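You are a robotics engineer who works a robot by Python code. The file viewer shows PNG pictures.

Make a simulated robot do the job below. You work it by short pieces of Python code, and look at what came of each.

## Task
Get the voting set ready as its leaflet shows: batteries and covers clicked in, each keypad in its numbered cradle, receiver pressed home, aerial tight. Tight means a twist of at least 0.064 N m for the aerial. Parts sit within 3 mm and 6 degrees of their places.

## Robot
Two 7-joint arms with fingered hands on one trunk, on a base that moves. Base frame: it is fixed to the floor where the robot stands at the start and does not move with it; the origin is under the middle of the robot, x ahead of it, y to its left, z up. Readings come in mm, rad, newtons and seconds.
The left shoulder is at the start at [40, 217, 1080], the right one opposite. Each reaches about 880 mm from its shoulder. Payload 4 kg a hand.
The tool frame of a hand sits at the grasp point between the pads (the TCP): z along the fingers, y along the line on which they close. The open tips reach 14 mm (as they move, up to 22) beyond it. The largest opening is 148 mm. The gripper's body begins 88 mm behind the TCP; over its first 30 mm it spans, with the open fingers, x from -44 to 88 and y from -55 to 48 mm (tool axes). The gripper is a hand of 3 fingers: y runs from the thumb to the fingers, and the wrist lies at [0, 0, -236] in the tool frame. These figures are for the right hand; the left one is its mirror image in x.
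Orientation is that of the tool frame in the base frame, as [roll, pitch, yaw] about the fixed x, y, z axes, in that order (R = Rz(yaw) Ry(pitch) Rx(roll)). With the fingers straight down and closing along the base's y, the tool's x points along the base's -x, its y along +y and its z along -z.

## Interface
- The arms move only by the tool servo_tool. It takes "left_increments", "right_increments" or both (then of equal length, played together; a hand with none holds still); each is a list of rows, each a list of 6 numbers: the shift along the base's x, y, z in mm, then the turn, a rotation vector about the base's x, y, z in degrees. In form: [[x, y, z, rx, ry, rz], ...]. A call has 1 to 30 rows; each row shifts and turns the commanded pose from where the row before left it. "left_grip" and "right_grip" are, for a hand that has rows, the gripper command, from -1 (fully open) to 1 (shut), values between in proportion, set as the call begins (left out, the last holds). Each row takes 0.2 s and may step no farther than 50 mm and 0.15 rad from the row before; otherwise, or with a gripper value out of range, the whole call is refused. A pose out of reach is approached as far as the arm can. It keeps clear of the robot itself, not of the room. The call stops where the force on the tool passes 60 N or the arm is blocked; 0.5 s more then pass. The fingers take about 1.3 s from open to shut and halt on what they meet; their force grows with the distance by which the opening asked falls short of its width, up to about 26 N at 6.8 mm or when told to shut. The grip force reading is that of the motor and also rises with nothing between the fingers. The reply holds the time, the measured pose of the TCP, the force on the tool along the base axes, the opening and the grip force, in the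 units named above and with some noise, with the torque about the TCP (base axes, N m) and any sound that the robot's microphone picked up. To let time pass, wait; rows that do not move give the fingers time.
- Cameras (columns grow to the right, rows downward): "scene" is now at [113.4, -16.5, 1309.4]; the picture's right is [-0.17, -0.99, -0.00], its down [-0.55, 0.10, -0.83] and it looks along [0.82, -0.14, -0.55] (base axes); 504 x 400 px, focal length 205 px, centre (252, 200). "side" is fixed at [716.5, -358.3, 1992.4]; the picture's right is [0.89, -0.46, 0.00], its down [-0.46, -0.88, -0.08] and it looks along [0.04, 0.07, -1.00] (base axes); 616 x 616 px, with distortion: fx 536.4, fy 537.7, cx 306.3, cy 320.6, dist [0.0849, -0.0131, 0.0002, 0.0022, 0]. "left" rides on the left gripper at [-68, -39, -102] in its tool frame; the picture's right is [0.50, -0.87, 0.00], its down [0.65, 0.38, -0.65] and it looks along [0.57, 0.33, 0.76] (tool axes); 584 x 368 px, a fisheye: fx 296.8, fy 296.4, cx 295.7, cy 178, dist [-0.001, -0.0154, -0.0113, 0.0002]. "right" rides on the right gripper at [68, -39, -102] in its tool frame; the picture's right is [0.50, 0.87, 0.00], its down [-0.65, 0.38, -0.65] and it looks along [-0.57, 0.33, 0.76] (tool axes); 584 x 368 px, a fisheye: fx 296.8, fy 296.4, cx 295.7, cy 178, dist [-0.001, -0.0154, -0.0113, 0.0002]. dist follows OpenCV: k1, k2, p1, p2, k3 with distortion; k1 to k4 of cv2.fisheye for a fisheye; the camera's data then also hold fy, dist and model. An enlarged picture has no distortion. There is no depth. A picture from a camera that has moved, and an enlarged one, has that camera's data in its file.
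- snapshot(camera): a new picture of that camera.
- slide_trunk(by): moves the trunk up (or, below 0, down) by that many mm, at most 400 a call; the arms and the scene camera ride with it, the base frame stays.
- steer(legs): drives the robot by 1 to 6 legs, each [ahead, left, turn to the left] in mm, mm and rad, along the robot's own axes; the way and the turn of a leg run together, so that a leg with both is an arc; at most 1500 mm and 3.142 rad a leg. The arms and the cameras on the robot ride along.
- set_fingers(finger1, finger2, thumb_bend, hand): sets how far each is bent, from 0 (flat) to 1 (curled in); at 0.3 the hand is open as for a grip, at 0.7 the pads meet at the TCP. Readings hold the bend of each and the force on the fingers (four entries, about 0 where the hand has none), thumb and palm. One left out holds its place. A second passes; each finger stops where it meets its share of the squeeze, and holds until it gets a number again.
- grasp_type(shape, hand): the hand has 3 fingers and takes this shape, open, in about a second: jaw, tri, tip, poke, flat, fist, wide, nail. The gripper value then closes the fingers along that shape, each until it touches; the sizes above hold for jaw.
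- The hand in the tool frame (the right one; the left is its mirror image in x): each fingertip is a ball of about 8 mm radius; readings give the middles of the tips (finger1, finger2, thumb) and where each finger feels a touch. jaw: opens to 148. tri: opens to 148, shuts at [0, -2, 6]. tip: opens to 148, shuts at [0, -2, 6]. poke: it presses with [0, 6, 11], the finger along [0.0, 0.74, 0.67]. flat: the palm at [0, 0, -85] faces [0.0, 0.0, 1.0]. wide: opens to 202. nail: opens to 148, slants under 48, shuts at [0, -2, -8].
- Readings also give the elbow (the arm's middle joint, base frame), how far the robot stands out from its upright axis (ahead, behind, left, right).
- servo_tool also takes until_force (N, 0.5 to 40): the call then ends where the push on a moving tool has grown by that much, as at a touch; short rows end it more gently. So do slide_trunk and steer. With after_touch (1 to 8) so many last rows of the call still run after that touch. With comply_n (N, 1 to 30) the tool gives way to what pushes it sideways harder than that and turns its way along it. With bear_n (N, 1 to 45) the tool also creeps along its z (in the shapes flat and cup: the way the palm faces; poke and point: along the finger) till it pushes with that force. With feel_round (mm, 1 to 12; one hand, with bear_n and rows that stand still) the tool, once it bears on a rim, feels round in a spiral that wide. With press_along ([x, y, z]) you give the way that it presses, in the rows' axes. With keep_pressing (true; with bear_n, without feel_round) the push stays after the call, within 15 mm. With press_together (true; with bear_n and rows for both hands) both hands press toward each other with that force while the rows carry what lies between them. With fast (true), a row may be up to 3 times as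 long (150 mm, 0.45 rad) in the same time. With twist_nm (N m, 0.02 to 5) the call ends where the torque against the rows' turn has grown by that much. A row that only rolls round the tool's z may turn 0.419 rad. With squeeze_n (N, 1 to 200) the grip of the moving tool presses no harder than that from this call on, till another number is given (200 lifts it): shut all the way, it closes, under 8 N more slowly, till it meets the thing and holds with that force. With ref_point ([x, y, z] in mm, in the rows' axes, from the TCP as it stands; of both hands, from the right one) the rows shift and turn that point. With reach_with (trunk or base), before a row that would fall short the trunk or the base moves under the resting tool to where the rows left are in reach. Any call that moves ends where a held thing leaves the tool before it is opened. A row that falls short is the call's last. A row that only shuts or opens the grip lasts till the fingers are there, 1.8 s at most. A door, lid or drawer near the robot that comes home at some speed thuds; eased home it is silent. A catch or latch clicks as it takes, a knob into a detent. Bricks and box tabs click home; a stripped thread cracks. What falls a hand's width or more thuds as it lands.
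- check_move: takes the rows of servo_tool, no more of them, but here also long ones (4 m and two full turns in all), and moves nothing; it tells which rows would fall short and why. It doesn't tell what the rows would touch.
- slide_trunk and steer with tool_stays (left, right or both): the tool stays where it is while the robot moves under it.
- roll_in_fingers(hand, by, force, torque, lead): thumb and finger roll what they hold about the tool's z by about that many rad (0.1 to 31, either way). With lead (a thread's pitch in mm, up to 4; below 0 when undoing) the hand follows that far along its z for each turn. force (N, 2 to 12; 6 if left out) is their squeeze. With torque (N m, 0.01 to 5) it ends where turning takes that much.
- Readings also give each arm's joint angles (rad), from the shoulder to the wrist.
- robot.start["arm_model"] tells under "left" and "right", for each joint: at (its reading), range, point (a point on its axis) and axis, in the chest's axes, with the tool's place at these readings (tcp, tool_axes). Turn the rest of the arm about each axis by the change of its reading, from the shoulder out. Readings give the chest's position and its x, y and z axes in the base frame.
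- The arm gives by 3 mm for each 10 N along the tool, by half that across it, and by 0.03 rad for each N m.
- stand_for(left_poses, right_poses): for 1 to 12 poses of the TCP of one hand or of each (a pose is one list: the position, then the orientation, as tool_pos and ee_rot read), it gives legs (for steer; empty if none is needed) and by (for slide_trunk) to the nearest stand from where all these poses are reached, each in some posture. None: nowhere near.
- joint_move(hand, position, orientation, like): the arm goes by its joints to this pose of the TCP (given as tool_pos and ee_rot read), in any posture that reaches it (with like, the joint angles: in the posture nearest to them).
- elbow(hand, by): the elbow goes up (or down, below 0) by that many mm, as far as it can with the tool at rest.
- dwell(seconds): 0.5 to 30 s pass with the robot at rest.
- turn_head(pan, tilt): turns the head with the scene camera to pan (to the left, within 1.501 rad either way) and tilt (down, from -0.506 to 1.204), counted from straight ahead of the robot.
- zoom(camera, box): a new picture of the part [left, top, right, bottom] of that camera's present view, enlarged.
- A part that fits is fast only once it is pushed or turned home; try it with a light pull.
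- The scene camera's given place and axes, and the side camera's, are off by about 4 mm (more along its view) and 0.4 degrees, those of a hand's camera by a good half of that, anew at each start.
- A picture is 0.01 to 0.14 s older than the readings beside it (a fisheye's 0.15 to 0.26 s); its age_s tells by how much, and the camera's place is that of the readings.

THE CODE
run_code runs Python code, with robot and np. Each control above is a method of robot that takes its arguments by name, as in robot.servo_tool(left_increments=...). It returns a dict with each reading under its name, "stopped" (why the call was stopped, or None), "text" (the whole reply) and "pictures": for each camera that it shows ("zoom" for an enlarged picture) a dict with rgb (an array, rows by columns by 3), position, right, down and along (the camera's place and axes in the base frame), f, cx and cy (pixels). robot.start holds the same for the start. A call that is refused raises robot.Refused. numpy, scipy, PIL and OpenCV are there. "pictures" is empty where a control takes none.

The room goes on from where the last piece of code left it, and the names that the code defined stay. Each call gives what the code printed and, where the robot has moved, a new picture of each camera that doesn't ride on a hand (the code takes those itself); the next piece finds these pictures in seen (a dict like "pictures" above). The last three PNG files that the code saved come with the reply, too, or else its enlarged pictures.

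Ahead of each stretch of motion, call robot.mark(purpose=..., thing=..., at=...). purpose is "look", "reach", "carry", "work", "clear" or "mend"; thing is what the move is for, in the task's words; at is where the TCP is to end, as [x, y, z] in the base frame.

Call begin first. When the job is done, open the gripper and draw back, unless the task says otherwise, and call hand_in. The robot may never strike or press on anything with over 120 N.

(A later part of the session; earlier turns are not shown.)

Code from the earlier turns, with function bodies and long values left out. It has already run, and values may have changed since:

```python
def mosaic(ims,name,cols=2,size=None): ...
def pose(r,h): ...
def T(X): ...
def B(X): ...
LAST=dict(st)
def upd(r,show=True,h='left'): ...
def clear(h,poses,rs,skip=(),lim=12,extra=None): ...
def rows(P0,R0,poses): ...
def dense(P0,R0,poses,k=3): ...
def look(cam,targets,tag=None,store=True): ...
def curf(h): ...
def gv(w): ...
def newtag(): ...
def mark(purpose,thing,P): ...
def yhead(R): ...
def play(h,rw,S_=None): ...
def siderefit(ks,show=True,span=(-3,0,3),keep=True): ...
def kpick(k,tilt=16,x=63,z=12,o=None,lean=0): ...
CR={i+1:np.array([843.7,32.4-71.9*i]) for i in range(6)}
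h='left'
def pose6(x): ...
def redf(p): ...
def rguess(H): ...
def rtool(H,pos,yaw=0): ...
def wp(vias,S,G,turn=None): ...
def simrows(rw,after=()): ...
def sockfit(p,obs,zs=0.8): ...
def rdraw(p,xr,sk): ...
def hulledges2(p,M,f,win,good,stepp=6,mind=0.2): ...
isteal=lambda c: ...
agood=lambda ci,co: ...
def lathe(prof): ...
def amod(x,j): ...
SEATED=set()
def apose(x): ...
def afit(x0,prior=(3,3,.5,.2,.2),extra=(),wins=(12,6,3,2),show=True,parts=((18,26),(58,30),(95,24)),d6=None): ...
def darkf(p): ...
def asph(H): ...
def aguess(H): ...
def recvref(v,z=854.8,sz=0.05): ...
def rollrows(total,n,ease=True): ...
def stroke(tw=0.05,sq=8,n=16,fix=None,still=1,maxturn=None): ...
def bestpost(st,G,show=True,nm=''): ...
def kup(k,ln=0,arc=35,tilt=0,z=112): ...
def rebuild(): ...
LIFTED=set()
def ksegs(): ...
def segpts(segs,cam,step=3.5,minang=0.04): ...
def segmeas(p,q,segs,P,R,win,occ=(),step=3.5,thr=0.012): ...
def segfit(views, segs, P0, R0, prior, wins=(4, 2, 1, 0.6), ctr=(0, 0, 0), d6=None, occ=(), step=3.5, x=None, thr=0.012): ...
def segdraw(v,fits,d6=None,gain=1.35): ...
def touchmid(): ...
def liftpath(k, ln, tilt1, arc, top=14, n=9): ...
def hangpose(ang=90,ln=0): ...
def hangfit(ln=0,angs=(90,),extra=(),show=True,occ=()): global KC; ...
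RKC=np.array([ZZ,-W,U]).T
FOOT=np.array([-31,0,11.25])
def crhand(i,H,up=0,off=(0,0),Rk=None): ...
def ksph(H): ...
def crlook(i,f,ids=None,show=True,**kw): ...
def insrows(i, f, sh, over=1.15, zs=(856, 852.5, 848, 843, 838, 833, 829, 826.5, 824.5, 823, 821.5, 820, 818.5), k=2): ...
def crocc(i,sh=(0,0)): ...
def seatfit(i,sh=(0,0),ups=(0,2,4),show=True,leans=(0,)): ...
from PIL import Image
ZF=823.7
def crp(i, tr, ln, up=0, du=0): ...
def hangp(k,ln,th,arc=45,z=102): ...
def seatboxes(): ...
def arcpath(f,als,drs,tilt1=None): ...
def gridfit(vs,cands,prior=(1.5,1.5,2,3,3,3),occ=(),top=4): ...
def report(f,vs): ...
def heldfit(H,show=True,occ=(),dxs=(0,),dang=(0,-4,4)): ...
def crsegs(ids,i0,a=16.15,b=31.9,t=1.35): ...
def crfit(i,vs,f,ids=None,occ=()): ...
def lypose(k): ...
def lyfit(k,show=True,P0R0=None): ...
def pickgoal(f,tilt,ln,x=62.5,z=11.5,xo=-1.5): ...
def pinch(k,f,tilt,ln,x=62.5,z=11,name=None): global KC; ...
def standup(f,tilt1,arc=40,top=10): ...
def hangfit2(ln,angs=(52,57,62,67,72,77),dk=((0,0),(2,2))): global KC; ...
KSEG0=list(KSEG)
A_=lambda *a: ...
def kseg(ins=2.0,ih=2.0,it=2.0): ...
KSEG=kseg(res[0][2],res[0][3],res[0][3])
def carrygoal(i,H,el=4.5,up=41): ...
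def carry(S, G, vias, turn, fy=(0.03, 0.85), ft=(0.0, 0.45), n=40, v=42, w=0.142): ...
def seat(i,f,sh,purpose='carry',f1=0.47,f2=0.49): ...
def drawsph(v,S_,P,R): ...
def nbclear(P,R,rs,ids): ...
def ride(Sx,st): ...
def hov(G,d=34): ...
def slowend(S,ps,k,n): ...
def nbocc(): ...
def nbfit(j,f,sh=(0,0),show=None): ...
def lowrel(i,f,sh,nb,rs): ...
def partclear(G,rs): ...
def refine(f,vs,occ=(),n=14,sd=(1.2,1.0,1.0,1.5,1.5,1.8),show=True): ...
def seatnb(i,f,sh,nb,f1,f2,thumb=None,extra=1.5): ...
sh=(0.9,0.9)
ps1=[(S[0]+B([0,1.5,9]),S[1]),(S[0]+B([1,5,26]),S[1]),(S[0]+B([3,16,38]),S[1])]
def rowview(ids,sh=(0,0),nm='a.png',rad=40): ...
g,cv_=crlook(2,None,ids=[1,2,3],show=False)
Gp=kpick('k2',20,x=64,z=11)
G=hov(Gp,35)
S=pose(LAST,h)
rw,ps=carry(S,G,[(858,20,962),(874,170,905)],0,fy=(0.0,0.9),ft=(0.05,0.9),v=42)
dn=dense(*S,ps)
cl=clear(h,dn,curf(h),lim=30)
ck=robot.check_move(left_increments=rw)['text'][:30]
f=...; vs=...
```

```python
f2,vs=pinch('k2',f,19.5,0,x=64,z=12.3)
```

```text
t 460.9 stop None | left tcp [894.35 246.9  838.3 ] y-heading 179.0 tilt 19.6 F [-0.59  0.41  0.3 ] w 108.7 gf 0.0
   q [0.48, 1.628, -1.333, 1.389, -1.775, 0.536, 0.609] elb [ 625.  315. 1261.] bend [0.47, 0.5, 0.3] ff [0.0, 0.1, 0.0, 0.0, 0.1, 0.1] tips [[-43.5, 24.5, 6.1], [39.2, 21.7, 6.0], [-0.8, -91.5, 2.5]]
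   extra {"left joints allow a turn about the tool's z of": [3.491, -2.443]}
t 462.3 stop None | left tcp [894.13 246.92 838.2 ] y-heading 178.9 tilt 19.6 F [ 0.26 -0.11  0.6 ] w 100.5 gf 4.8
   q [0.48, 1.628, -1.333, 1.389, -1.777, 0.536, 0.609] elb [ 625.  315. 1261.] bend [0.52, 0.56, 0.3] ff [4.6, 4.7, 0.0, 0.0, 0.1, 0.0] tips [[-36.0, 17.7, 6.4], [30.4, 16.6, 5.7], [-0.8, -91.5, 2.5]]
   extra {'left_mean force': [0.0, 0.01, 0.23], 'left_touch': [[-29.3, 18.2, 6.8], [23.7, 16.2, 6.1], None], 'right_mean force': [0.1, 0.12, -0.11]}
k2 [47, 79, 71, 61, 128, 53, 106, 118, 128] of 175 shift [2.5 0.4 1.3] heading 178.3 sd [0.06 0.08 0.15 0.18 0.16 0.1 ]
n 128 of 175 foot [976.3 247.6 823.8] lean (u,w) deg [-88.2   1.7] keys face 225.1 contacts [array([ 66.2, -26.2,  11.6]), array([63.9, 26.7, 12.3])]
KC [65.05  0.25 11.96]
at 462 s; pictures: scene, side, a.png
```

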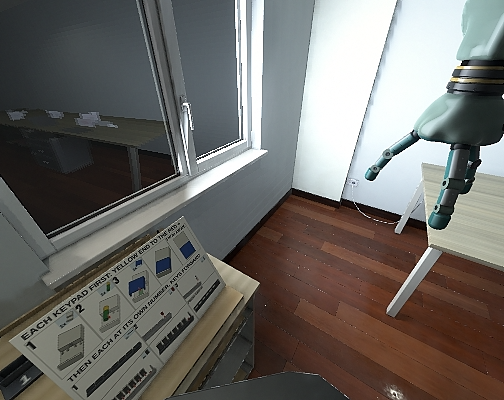

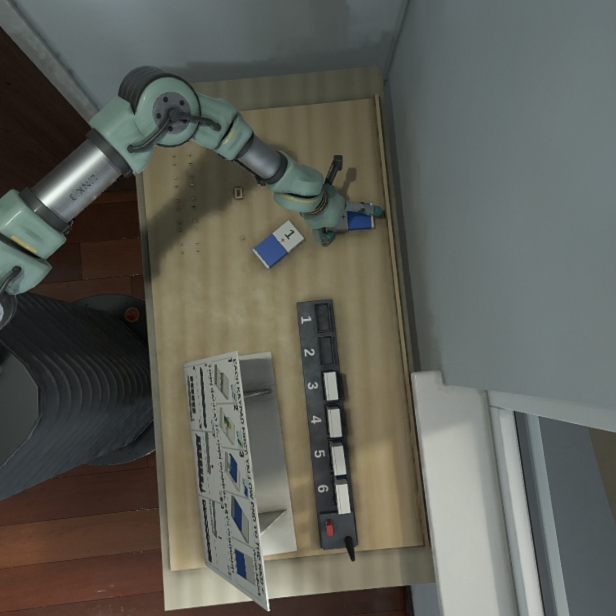

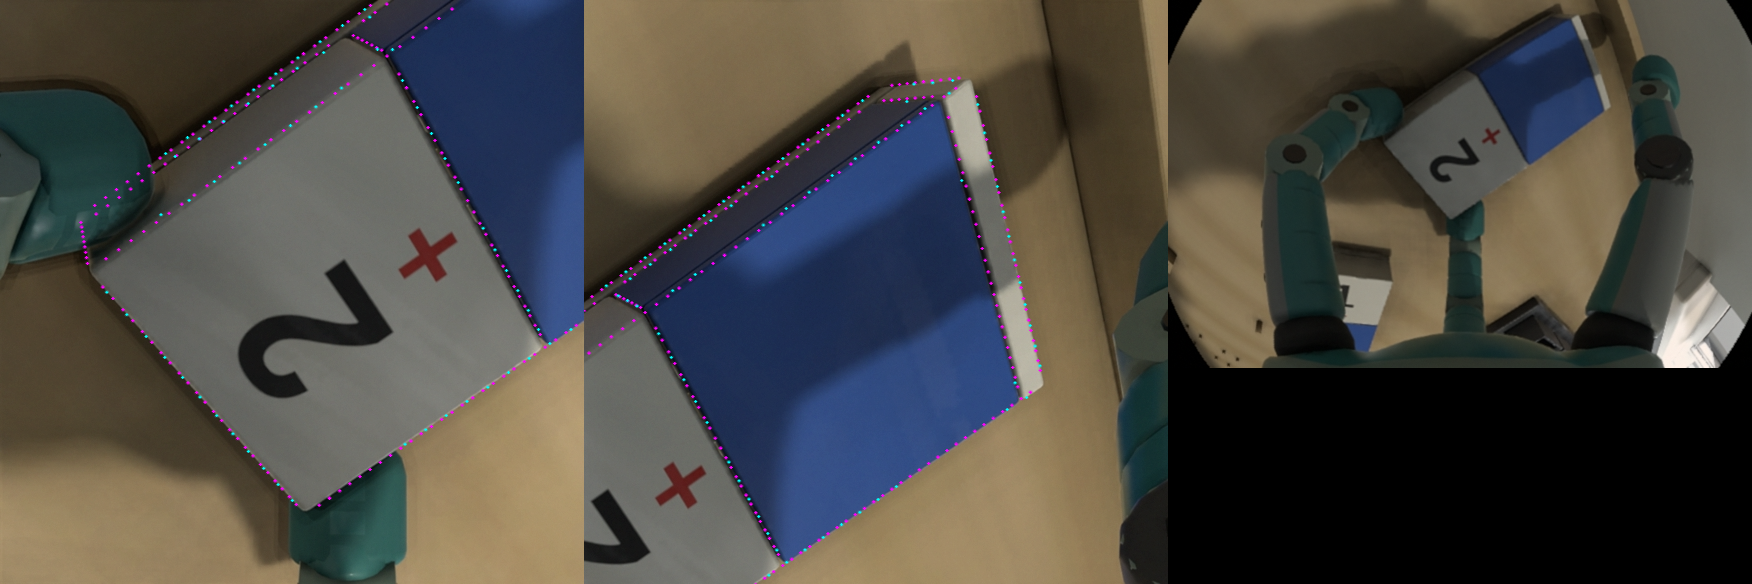

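```python
rw,ps=standup(f2,20,arc=25,top=9)
print(clear(h,dense(*f2['S'],ps),curf(h),skip=('k2',)),robot.check_move(left_increments=rw)['text'][:30]); simrows(rw)
LIFTED.add('k2'); rebuild(); seatboxes()
mark('carry','keypad 2',ps[-1][0]); r=upd(robot.servo_tool(left_increments=rw))
f,vs=hangfit2(0,angs=(60,65,70,75,80),dk=((0,0),(-1,1.5))); f=refine(f,vs,n=20)
```

```text
{'table': (6.1, 0, 0)} every row is in reach
left fin
  sim [ 0.57  1.72 -1.17  1.39 -1.75  0.83  0.36] e0 lf306 mg0.84 ew328 [ 610.  328. 1292.]
t 464.4 stop None | left tcp [917.38 245.38 928.1 ] y-heading 179.0 tilt 19.6 F [-0.61 -0.35 -2.1 ] w 100.6 gf 2.4
   q [0.536, 1.747, -1.173, 1.424, -1.721, 0.791, 0.387] elb [ 614.  324. 1301.] bend [0.53, 0.57, 0.3] ff [2.7, 2.9, 0.1, 0.0, 0.1, 0.0] tips [[-35.0, 18.2, 6.7], [26.4, 18.8, 6.2], [0.4, -91.7, 1.4]]
   extra {'left_touch': [[-32.5, 18.4, 6.3], [22.4, 19.9, 6.1], None], "left joints allow a turn about the tool's z of": [3.316, -2.618]}
[(188, 320), (182, 320), (117, 322), (108, 318)]
n 188 of 320 foot [922.7 246.9 820.4] lean (u,w) deg [-13.4   2.4] keys face 178.1 contacts [array([ 68.7, -27.4,  13.7]), array([66.5, 27.4, 12.9])]
theta 76.4
[(161, 324), (177, 320), (184, 320), (170, 324), (191, 321), (194, 320)]
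n 194 of 320 foot [922.7 246.9 820.5] lean (u,w) deg [-13.4   2.3] keys face 178.1 contacts [array([ 68.5, -27.6,  13.6]), array([66.4, 27.3, 12.9])]
at 464 s; pictures: scene, side, a.png
```

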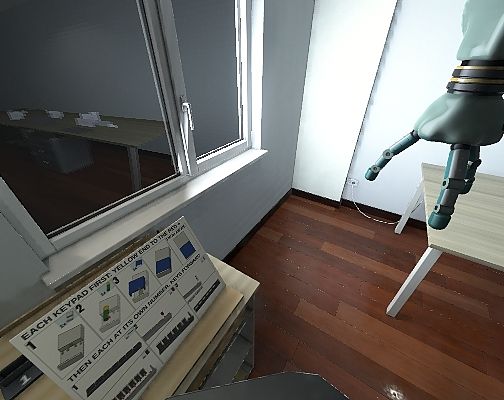

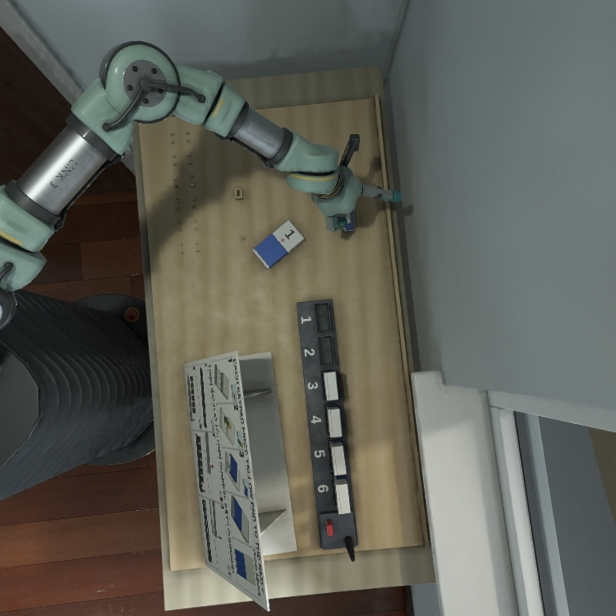

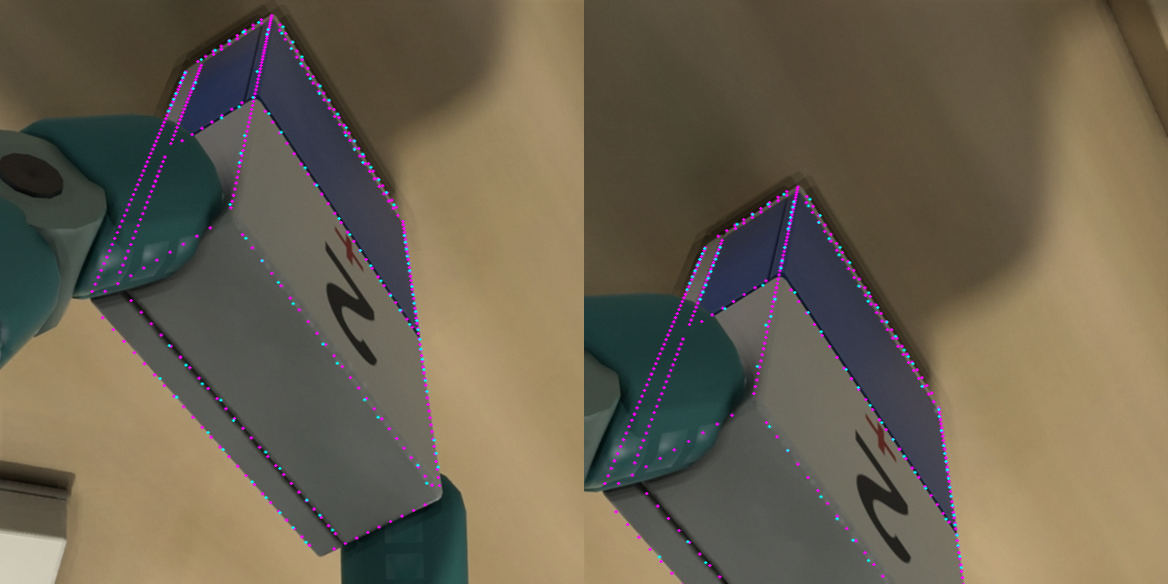

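```python
Pt,Rt=f['S']; KC=f['R'].T@(Pt+Rt@touchmid()-f['P']); H2=f['H']; S=pose(LAST,h); G=carrygoal(2,H2,el=3.0); print(T(G[0]),yhead(G[1]),T(-G[1][:,2]))
rw,ps=carry(S,G,[(892,205,940),(872,100,964),(852,0,964)],0,fy=(0.05,0.9),ft=(0.05,0.7),v=30,w=0.06)
dn=dense(*S,ps); cl=clear(h,dn,curf(h),extra=ksph(H2),lim=25); ck=robot.check_move(left_increments=rw)['text'][:30]; print(cl,ck); simrows(rw,after=[(crhand(2,H2,up=15),[],None)])
if min(v_[0] for v_ in cl.values())>6 and ck.startswith('every'):
    mark('carry','keypad 2',G[0]); r=upd(robot.servo_tool(left_increments=rw))
    f,vs=heldfit(H2,dxs=(0,2),dang=(0,-3,3),occ=nbocc(),show=False); f=refine(f,vs,occ=nbocc(),n=10); g,cv_=crlook(2,f); g4,i4=nbfit(3,f)
```

```text
[864.56 -44.43 968.26] 180.58572367542803 [-0.06 -0.04  1.  ]
12 rows, max step 29 mm 0.044 rad
{'table': (5.6, 0, 36), 'cradles': (9.5, 35, 36), 'seat3': (14.9, 35, 44)} every row is in reach
left fin
  sim [ 1.    1.12 -0.9   1.44 -2.6   2.08  0.35] e0 lf166 mg0.26 ew327 [ 689.  172. 1181.]
   0      [ 0.91  1.12 -0.87  1.48 -2.62  1.98  0.44] e0 lf148 mg0.25 sp0.05 [ 683.  179. 1168.]
at 464 s; pictures: scene, side
```

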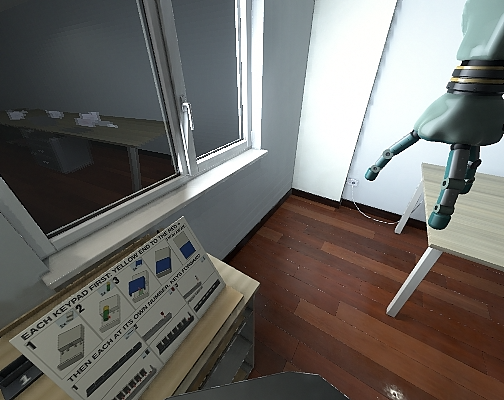

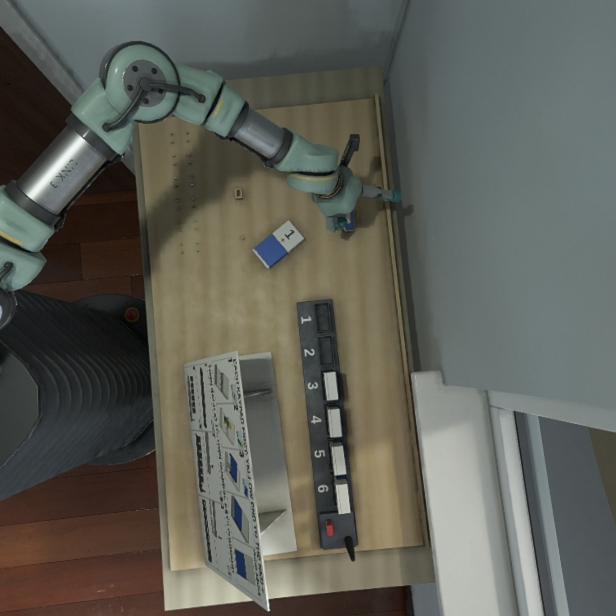

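```python
mark('carry','keypad 2',G[0]); r=upd(robot.servo_tool(left_increments=rw))
f,vs=heldfit(H2,dxs=(0,2),dang=(0,-3,3),occ=nbocc(),show=False); f=refine(f,vs,occ=nbocc(),n=10); g,cv_=crlook(2,f); g4,i4=nbfit(3,f)
```

```text
t 467.3 stop None | left tcp [866.64 -42.63 972.  ] y-heading 180.5 tilt 4.0 F [-0.37 -0.15 -0.8 ] w 100.5 gf 3.3
   q [0.963, 1.141, -0.859, 1.485, -2.609, 2.089, 0.358] elb [ 691.  180. 1184.] bend [0.53, 0.57, 0.3] ff [2.9, 2.8, 0.0, 0.1, 0.0, 0.0] tips [[-35.0, 18.2, 6.7], [26.4, 18.8, 6.2], [0.4, -91.7, 1.4]]
   extra {'left_touch': [[-32.5, 18.0, 7.1], [22.4, 19.5, 6.6], None], "left joints allow a turn about the tool's z of": [3.491, -2.793]}
[(166, 322), (172, 318), (102, 311), (90, 311)]
n 172 of 318 foot [849.8 -37.9 866.7] lean (u,w) deg [-1.9  0.1] keys face 179.7 contacts [array([ 67.2, -27.7,  13.8]), array([65.5, 27.2, 13.1])]
[(186, 322), (194, 322), (185, 322), (192, 322), (180, 322), (177, 322)]
n 194 of 322 foot [849.9 -37.6 867.1] lean (u,w) deg [-1.9 -0.3] keys face 179.1 contacts [array([ 66.6, -28.1,  13.3]), array([65.3, 26.8, 13.2])]
cradle 2 [(np.float64(0.95), [0.1, -0.3, 0.4, 0.2]), (np.float64(0.9), [-0.3, 0.1, -0.8, 0.2]), (np.float64(0.87), [0.2, 0.4, 0.3, 0.0]), (np.float64(0.85), [-1.6, -0.3, 0.1, 0.0])]
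seated 3 [97, 103, 49, 95, 101, 95, 100, 92, 99] of 134 foot-CR [ 0.2 -2.5 -0.7] top-CR [ 0.6 -1.6 -0.7] sd [0.15 0.47 0.53]
at 467 s; pictures: scene, side, a.png, b.png
```

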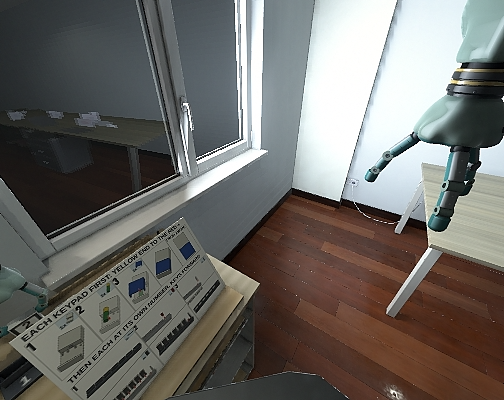

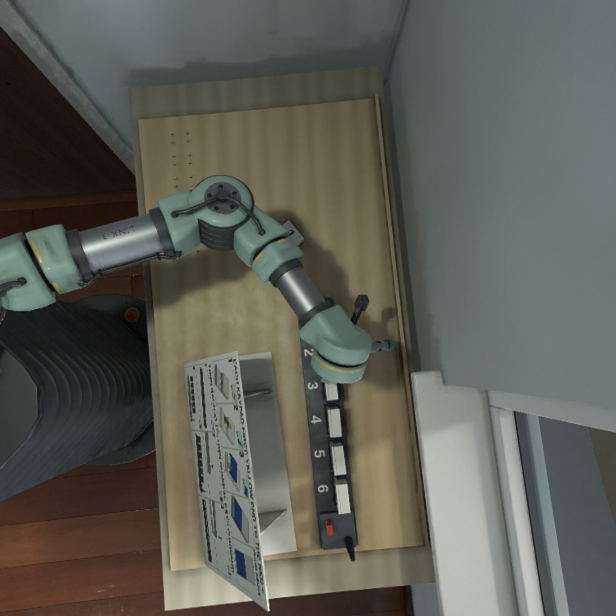

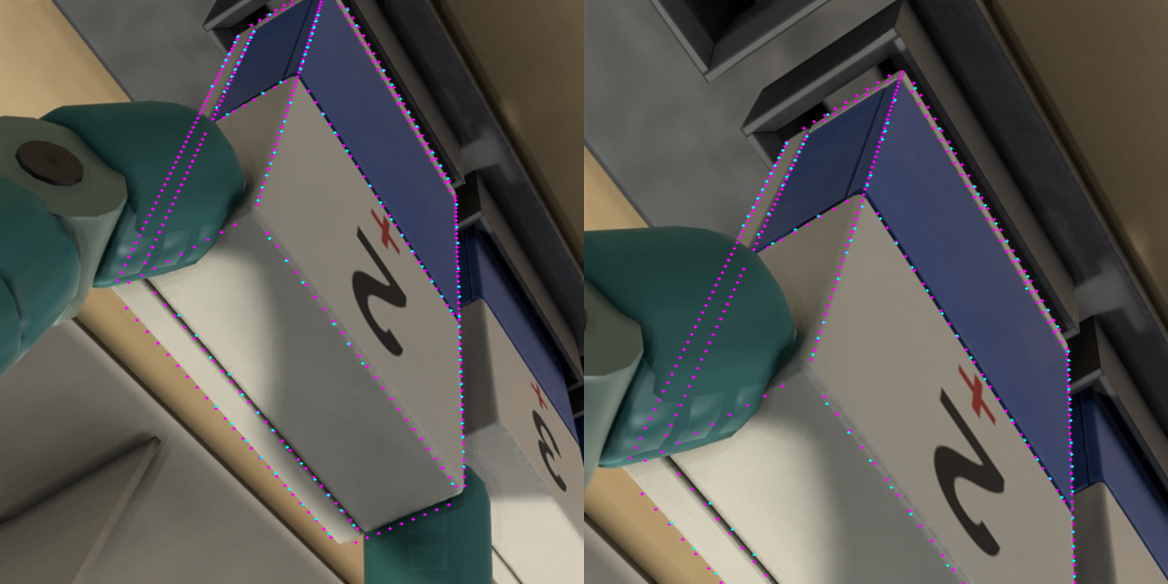

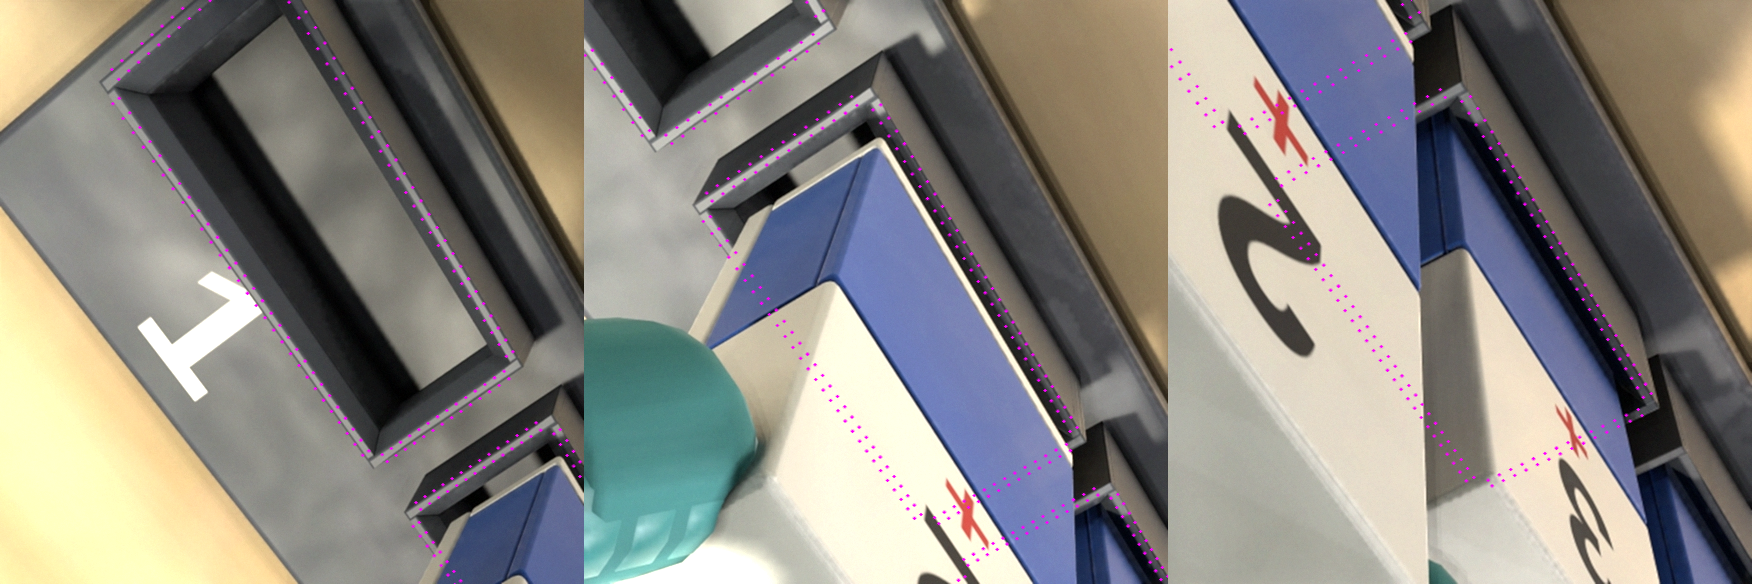

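```python
sh=(0.4,-0.3); Pt,Rt=f['S']; KC=f['R'].T@(Pt+Rt@touchmid()-f['P']); H2=f['H']
rw,ps=insrows(2,f,sh,over=1.0,zs=[860.5,855.5,853.3]); print(np.round(rw,1).tolist())
mark('carry','keypad 2',ps[-1][0]-[0,0,18]); r=upd(robot.servo_tool(left_increments=rw))
f,vs=heldfit(H2,dxs=(0,1.5),dang=(0,-1.5,1.5),occ=nbocc(),show=False); f=refine(f,vs,occ=nbocc(),n=10); g,cv_=crlook(2,f)
```

```text
[[-1.6, -0.2, -7.0, 0.2, 1.2, 0.6], [-1.0, -0.1, -5.2, 0.1, 0.7, 0.4], [0.0, 0.0, -2.2, 0.0, 0.0, 0.0]]
t 468.5 stop None | left tcp [865.9  -45.62 956.9 ] y-heading 181.3 tilt 2.4 F [-0.56  0.85 -0.9 ] w 100.5 gf 2.8
   q [0.942, 1.124, -0.853, 1.442, -2.585, 2.072, 0.356] elb [ 692.  172. 1177.] bend [0.53, 0.57, 0.3] ff [2.9, 2.9, 0.0, 0.0, 0.0, 0.0] tips [[-35.0, 18.2, 6.7], [26.4, 18.8, 6.2], [0.4, -91.7, 1.4]]
   extra {'left_touch': [[-32.2, 18.6, 6.2], [22.4, 19.7, 6.1], None], "left joints allow a turn about the tool's z of": [3.491, -2.793]}
[(189, 309), (176, 309), (182, 309), (190, 309)]
n 190 of 309 foot [845.5 -40.9 853.3] lean (u,w) deg [-0.6  0.1] keys face 179.9 contacts [array([ 67.5, -27.6,  12.7]), array([65.7, 26.9, 13. ])]
[(174, 309), (188, 309), (178, 309), (175, 309), (181, 309), (170, 308)]
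n 188 of 309 foot [845.6 -40.9 853.4] lean (u,w) deg [-0.6  0.1] keys face 179.9 contacts [array([ 67.4, -27.5,  12.6]), array([65.6, 27. , 12.9])]
cradle 2 [(np.float64(0.95), [0.8, 0.4, -0.4, 0.2]), (np.float64(0.91), [0.9, 1.1, 0.0, 0.2]), (np.float64(0.89), [1.2, 1.0, -0.1, 0.2]), (np.float64(0.81), [-0.6, 1.0, 0.0, 0.1])]
at 468 s; pictures: scene, side, a.png, b.png
```

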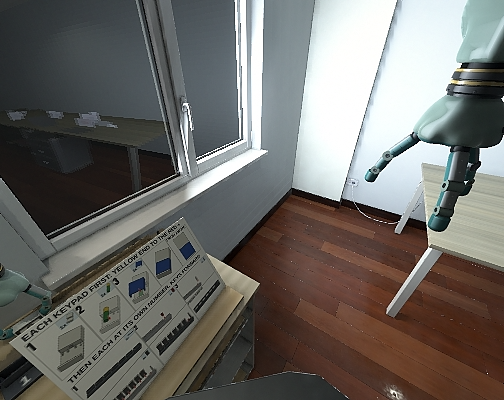

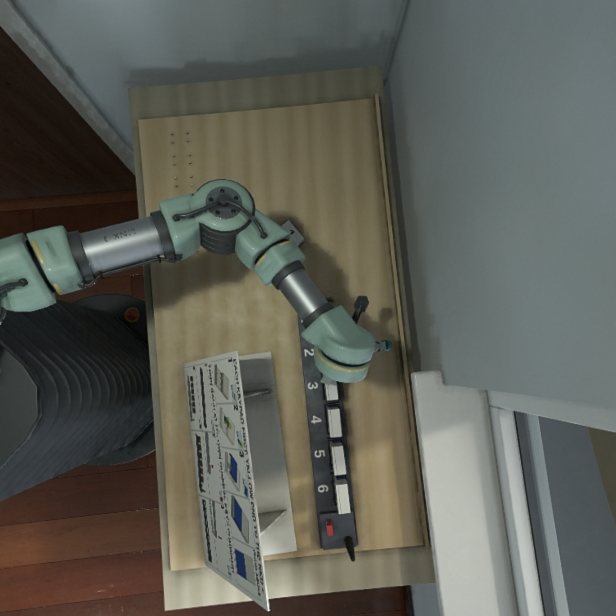

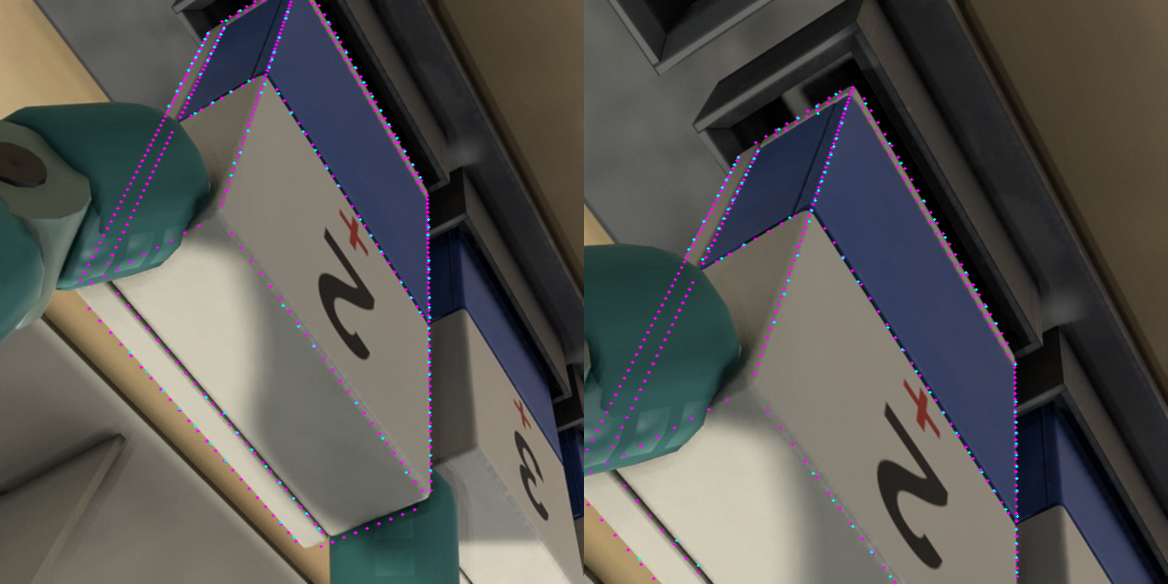

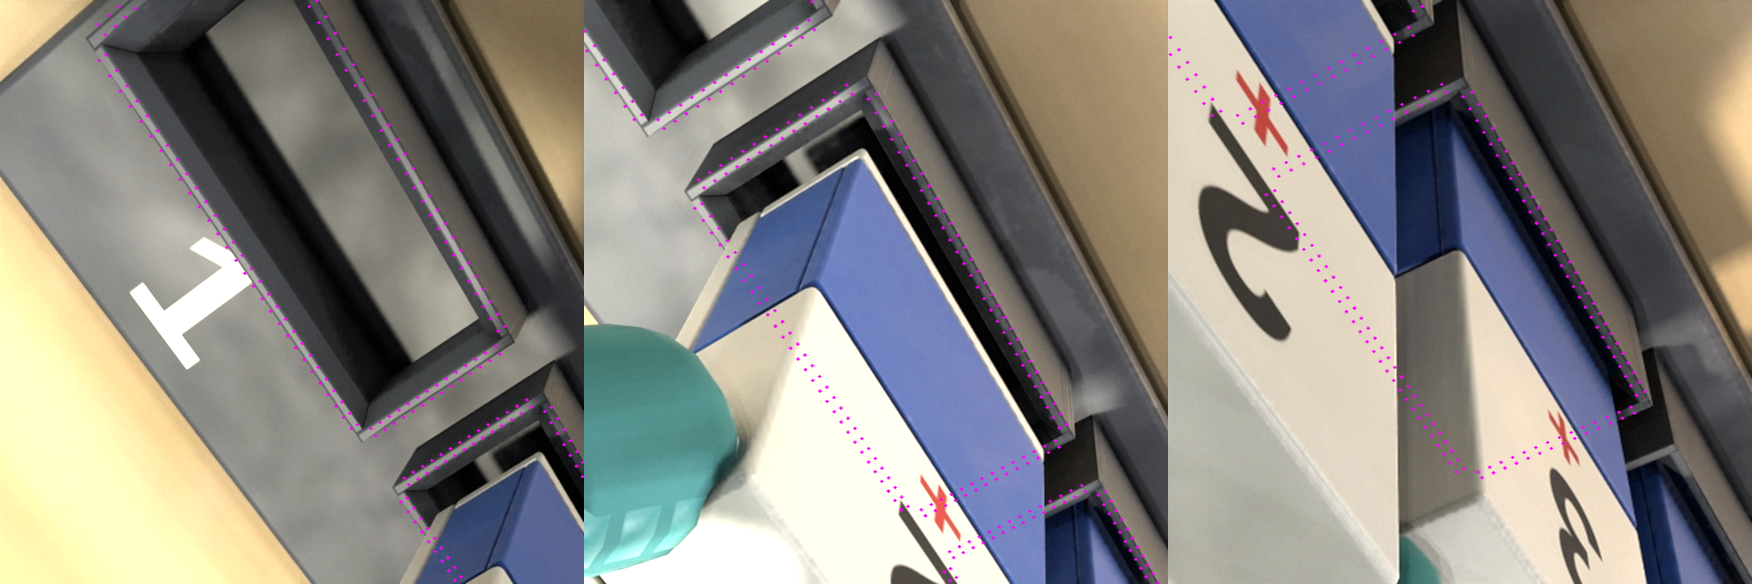

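```python
sh=(0.9,0.4); t_=LAST['left_touch']; r1=(abs(t_[0][0])+8)/.866; r2=(abs(t_[1][0])+8)/.866; up=lowrel(2,f,sh,[3],[r1+1.5,r2+3,curf(h)[2]]); z1=ZF+up; print(up)
d=B([-0.8,1.5,0]); zs=np.array([851.8,849,845.5,842,838.5,z1+1.5,z1]); dz=np.diff(np.r_[f['foot'][2],zs]); rw=[[float(d[0]*a),float(d[1]*a),float(z),0,0,0] for a,z in zip([0.7,0.3,0,0,0,0,0],dz)]
mark('carry','keypad 2',play(h,rw)[-1][0]); r=upd(robot.servo_tool(left_increments=rw,until_force=3.0))
H2=f['H']; f,vs=heldfit(H2,dxs=(0,-2),dang=(0,-1.5,1.5),occ=nbocc()+crocc(2,sh)); Image.open('a.png').save('b.png')
if r['stopped'] is None and abs(f['foot'][2]-z1)<2.5:
    mark('clear','keypad 2',pose(LAST,h)[0]); r=upd(robot.set_fingers(finger1=0.475,finger2=0.535,hand='left'))
    f,vs=seatfit(2,sh,ups=(1,3,8),leans=(0,))
```

```text
13.0
t 470.3 stop None | left tcp [864.1  -41.93 940.7 ] y-heading 181.3 tilt 2.4 F [-0.17  0.15 -1.  ] w 100.5 gf 2.6
   q [0.897, 1.117, -0.84, 1.435, -2.574, 2.023, 0.377] elb [ 686.  174. 1170.] bend [0.53, 0.57, 0.3] ff [2.9, 2.9, 0.1, 0.0, 0.0, 0.0] tips [[-35.0, 18.2, 6.7], [26.4, 18.8, 6.2], [0.4, -91.7, 1.4]]
   extra {'left_touch': [[-31.6, 18.1, 6.4], [22.5, 19.0, 5.4], None], "left joints allow a turn about the tool's z of": [3.491, -2.793]}
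[(132, 227), (138, 225), (132, 225), (150, 232)]
n 150 of 232 foot [843.3 -38.2 837.5] lean (u,w) deg [0.  0.5] keys face 179.5 contacts [array([ 66.4, -26.4,  12.2]), array([65.2, 27.7, 12.9])]
t 471.4 stop None | left tcp [864.   -41.97 940.9 ] y-heading 181.4 tilt 2.3 F [-0.19 -0.07  0.7 ] w 108.9 gf 0.0
   q [0.897, 1.117, -0.84, 1.435, -2.574, 2.025, 0.377] elb [ 686.  174. 1170.] bend [0.47, 0.53, 0.3] ff [0.0, 0.0, 0.0, 0.0, 0.0, 0.1] tips [[-43.1, 24.9, 6.7], [33.8, 19.8, 5.9], [-0.1, -91.2, 3.2]]
   extra {'left_mean force': [0.0, 0.14, -0.27], 'right_mean force': [0.19, -0.11, -0.07]}
[173, 176, 182] of 270 foot [843.7 -38.3 826.2] top [845.5 -37.9 930.2] lean [1.  0.2] keys face 179.9 sd [0.15 0.14 0.4  0.15 0.17 0.17]
at 471 s; pictures: scene, side, b.png, a.png
```

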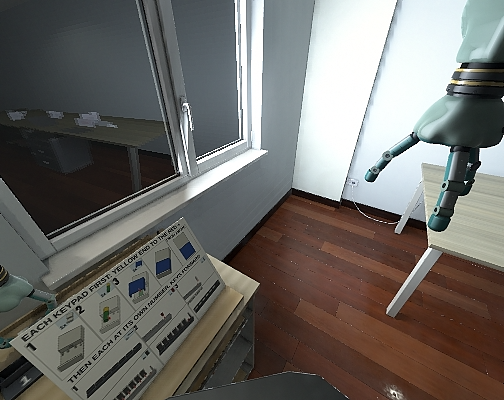

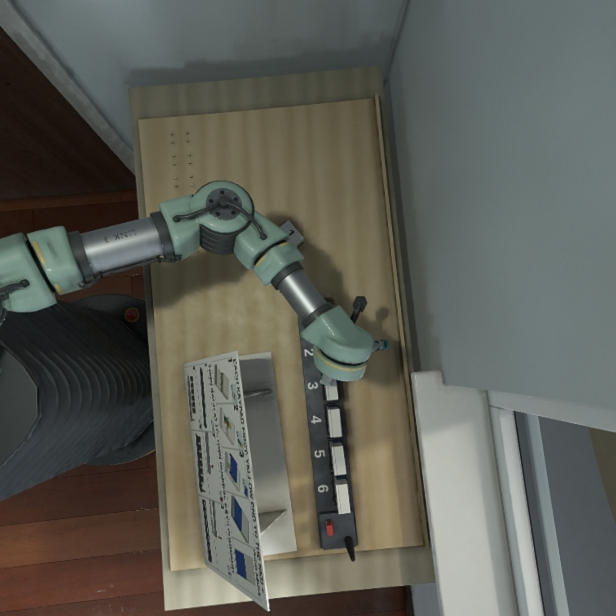

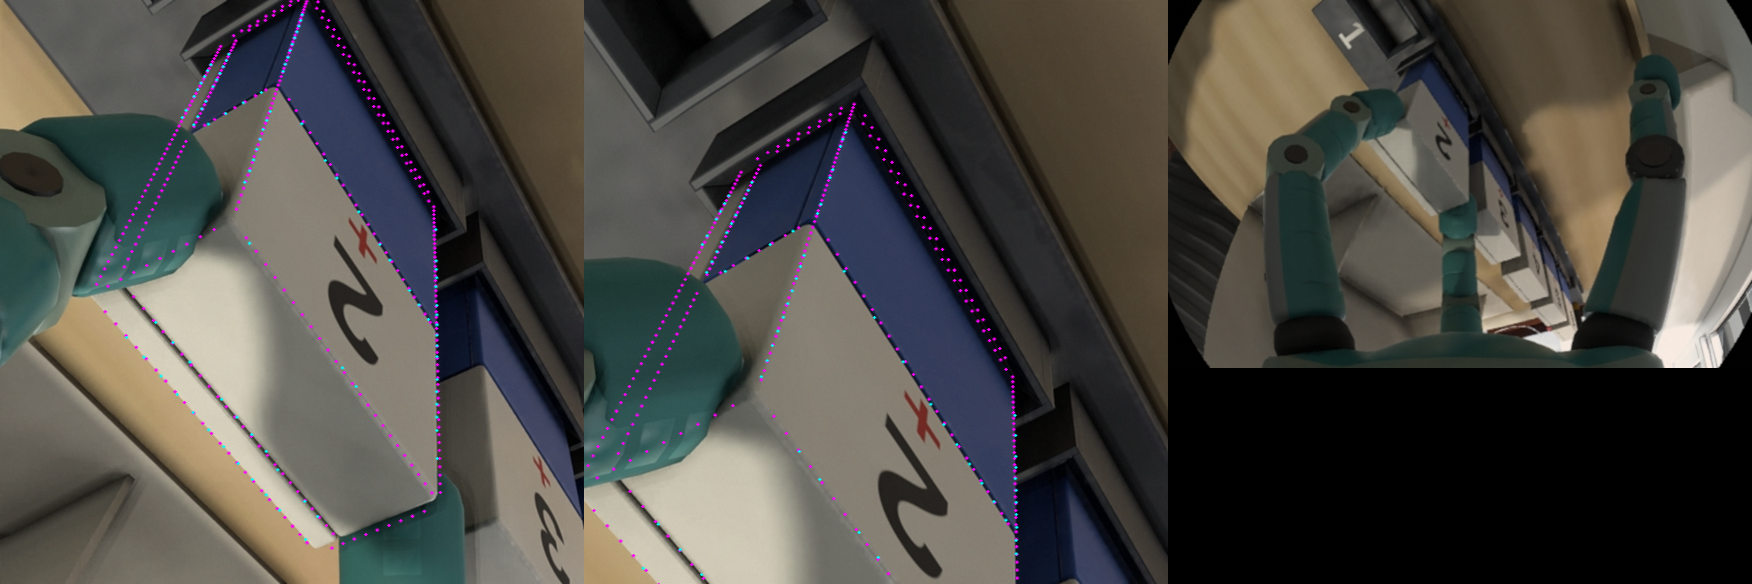

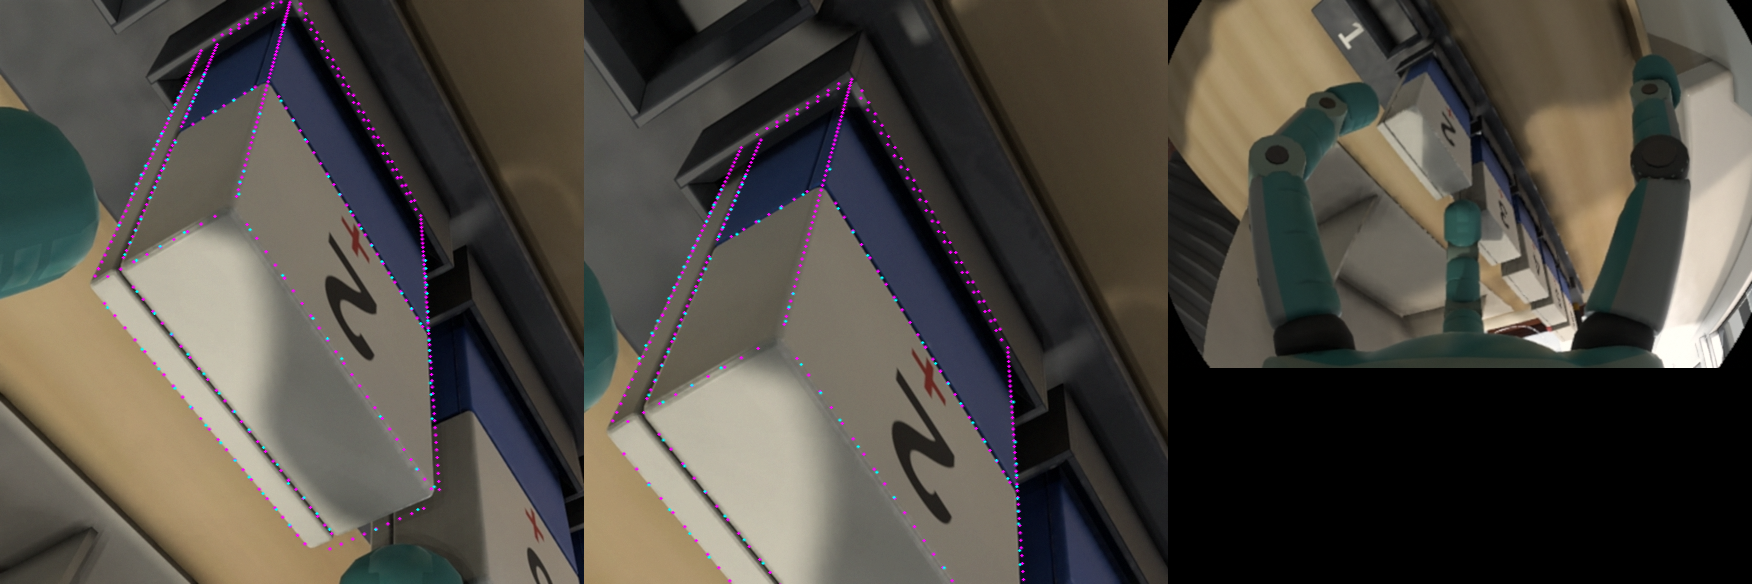

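```python
SEATED.append(2) if isinstance(SEATED,list) else SEATED.add(2)
LIFTED.discard('k2'); rebuild(); seatboxes()
S=pose(LAST,h); ps1=[(S[0]+B([0,0.5,9]),S[1]),(S[0]+B([0,4,24]),S[1]),(S[0]+B([-1,16,33]),S[1])]
mark('clear','keypad 2',ps1[-1][0]); r=upd(robot.servo_tool(left_increments=rows(*S,ps1)))
g,cv_=crlook(1,None,ids=[1,2],show=False); vz=rowview([2,3,4],g['sh'][:2],nm='b.png')
siderefit(['k1'],show=False)
Gp=kpick('k1',4,x=64,z=11,lean=180); G=hov(Gp,35); S=pose(LAST,h)
rw,ps=carry(S,G,[(835,70,960),(808,185,900)],33,fy=(0.05,0.9),ft=(0.05,0.9),v=40)
dn=dense(*S,ps); cl=clear(h,dn,[49,49,49],lim=30); ck=robot.check_move(left_increments=rw)['text'][:30]; print(cl,clear(h,dn,curf(h),lim=30),ck); simrows(rw,after=[(Gp,[],None),(hangp('k1',180,24,arc=30),[],None),(crp(1,4,180,up=38),[(800,120,960)],-214),(crp(1,4,180,up=13),[],None)])
```

```text
t 472.6 stop None | left tcp [861.51 -26.37 973.7 ] y-heading 181.2 tilt 2.3 F [0.65 0.26 0.2 ] w 108.8 gf 0.0
   q [0.948, 1.178, -0.852, 1.485, -2.557, 2.089, 0.346] elb [ 686.  192. 1186.] bend [0.47, 0.53, 0.31] ff [0.0, 0.0, 0.0, 0.1, 0.0, 0.1] tips [[-43.1, 24.9, 6.7], [33.8, 19.8, 5.9], [-0.1, -91.2, 3.2]]
   extra {"left joints allow a turn about the tool's z of": [3.491, -2.793]}
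cradle 1 [(np.float64(0.96), [-0.1, 2.1, -0.2, 0.1]), (np.float64(0.96), [-0.1, 2.1, -0.2, 0.1]), (np.float64(0.83), [-1.8, 2.1, -0.0, -0.0]), (np.float64(0.8), [-0.0, -1.4, -0.1, 0.1])]
k1 [746.69 190.19  34.3 ] moved [ 0.54 -0.72  0.22] 25
10 rows, max step 36 mm 0.084 rad
{'seat2': (29.3, 6, 10), 'k1h': (20.4, 29, 0), 'k1all': (20.4, 29, 10)} {'k1h': (17.2, 29, 10), 'k1all': (17.2, 29, 10)} every row is in reach
left fin
  sim [ 0.3   1.71 -1.1   1.54 -1.68  0.9   1.04] e0 lf183 mg0.31 ew319 [ 618.  319. 1291.]
   0      [ 0.29  1.63 -1.12  1.47 -1.7   0.85  1.05] e0 lf283 mg0.90 sp0.04 [ 624.  314. 1264.]
   1      [ 0.36  1.61 -1.    1.13 -1.37  1.58  0.27] e0 lf297 mg0.91 sp0.20 [ 627.  310. 1262.]
   2      [ 0.79  1.41 -0.9   1.71 -2.3   1.76 -2.58] e0 lf174 mg0.42 sp0.10 [ 656.  265. 1222.]
   3      [ 0.74  1.39 -0.91  1.69 -2.29  1.68 -2.55] e0 lf166 mg0.44 sp0.04 [ 656.  263. 1213.]
at 473 s; pictures: scene, side, b.png
```

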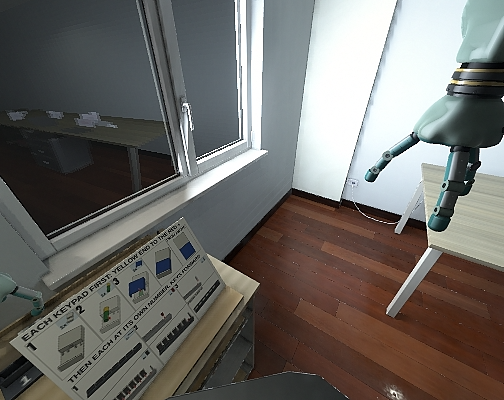

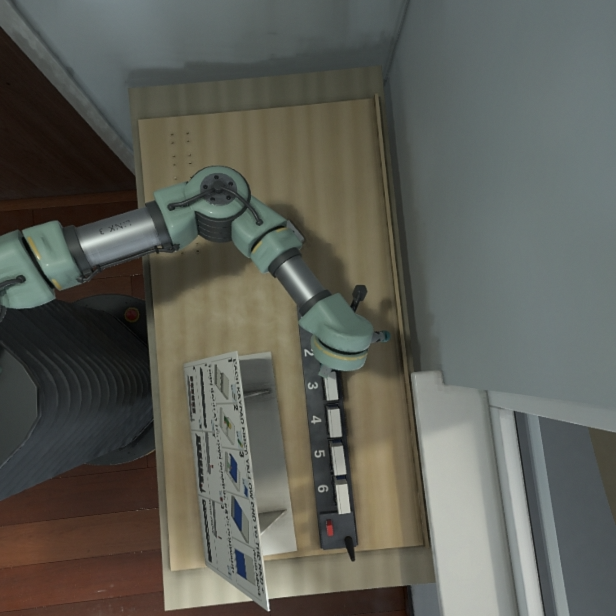

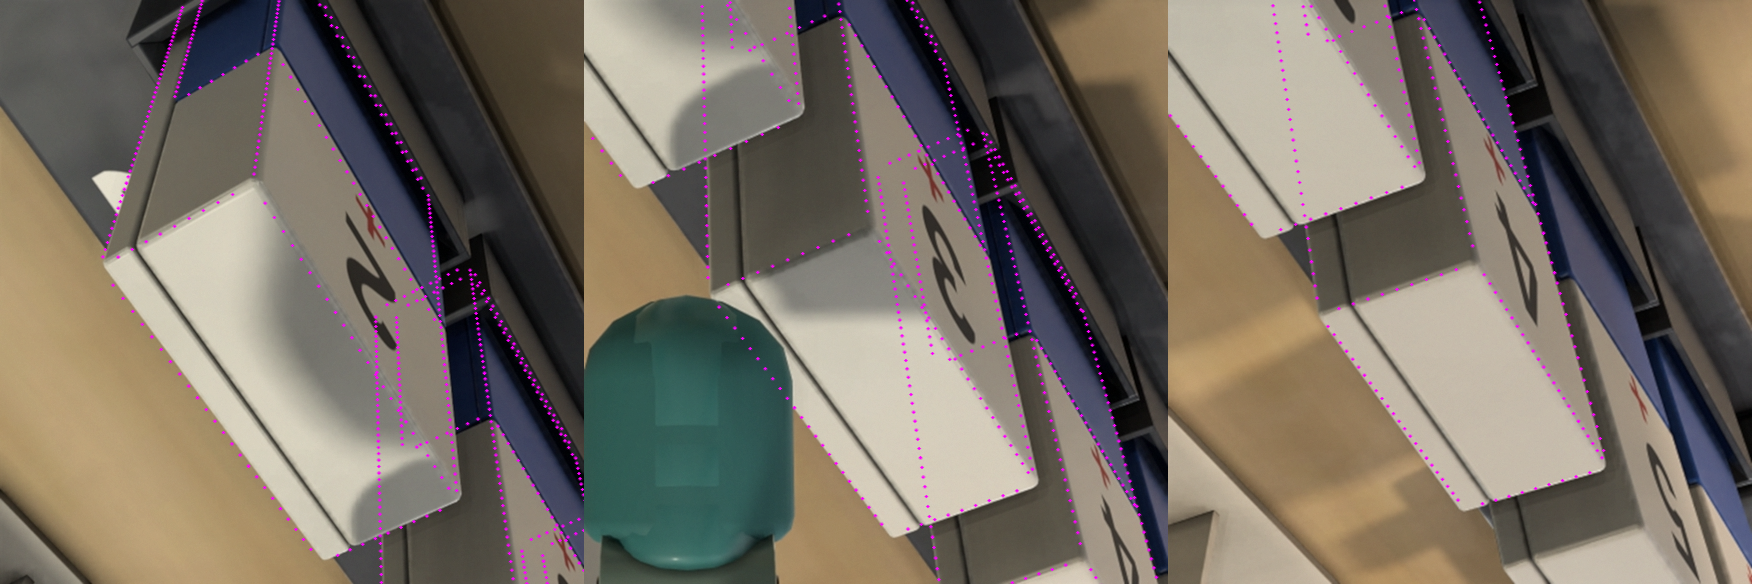

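```python
mark('reach','keypad 1',Gp[0]); r=upd(robot.servo_tool(left_increments=rw,left_grip=gv(83))); f,vs=lyfit('k1')
```

```text
t 475.2 stop None | left tcp [815.72 237.39 864.7 ] y-heading 214.3 tilt 4.1 F [-0.11 -0.26 -0.1 ] w 82.7 gf 0.0
   q [0.377, 1.723, -1.178, 1.56, -1.693, 0.892, 1.049] elb [ 617.  319. 1296.] bend [0.48, 0.48, 0.47] ff [0.0, 0.0, 0.0, 0.1, 0.0, 0.0] tips [[-43.1, 23.8, 5.4], [42.4, 25.4, 6.3], [-0.4, -50.7, 6.8]]
   extra {"left joints allow a turn about the tool's z of": [4.014, -1.92]}
k1 [92, 87, 90, 60, 101, 86, 71, 68, 65] of 127 shift [-1.8  1.6 -0.7] heading 34.1 sd [0.06 0.15 0.19 0.19 0.18 0.1 ]
at 475 s; pictures: scene, side, a.png
```

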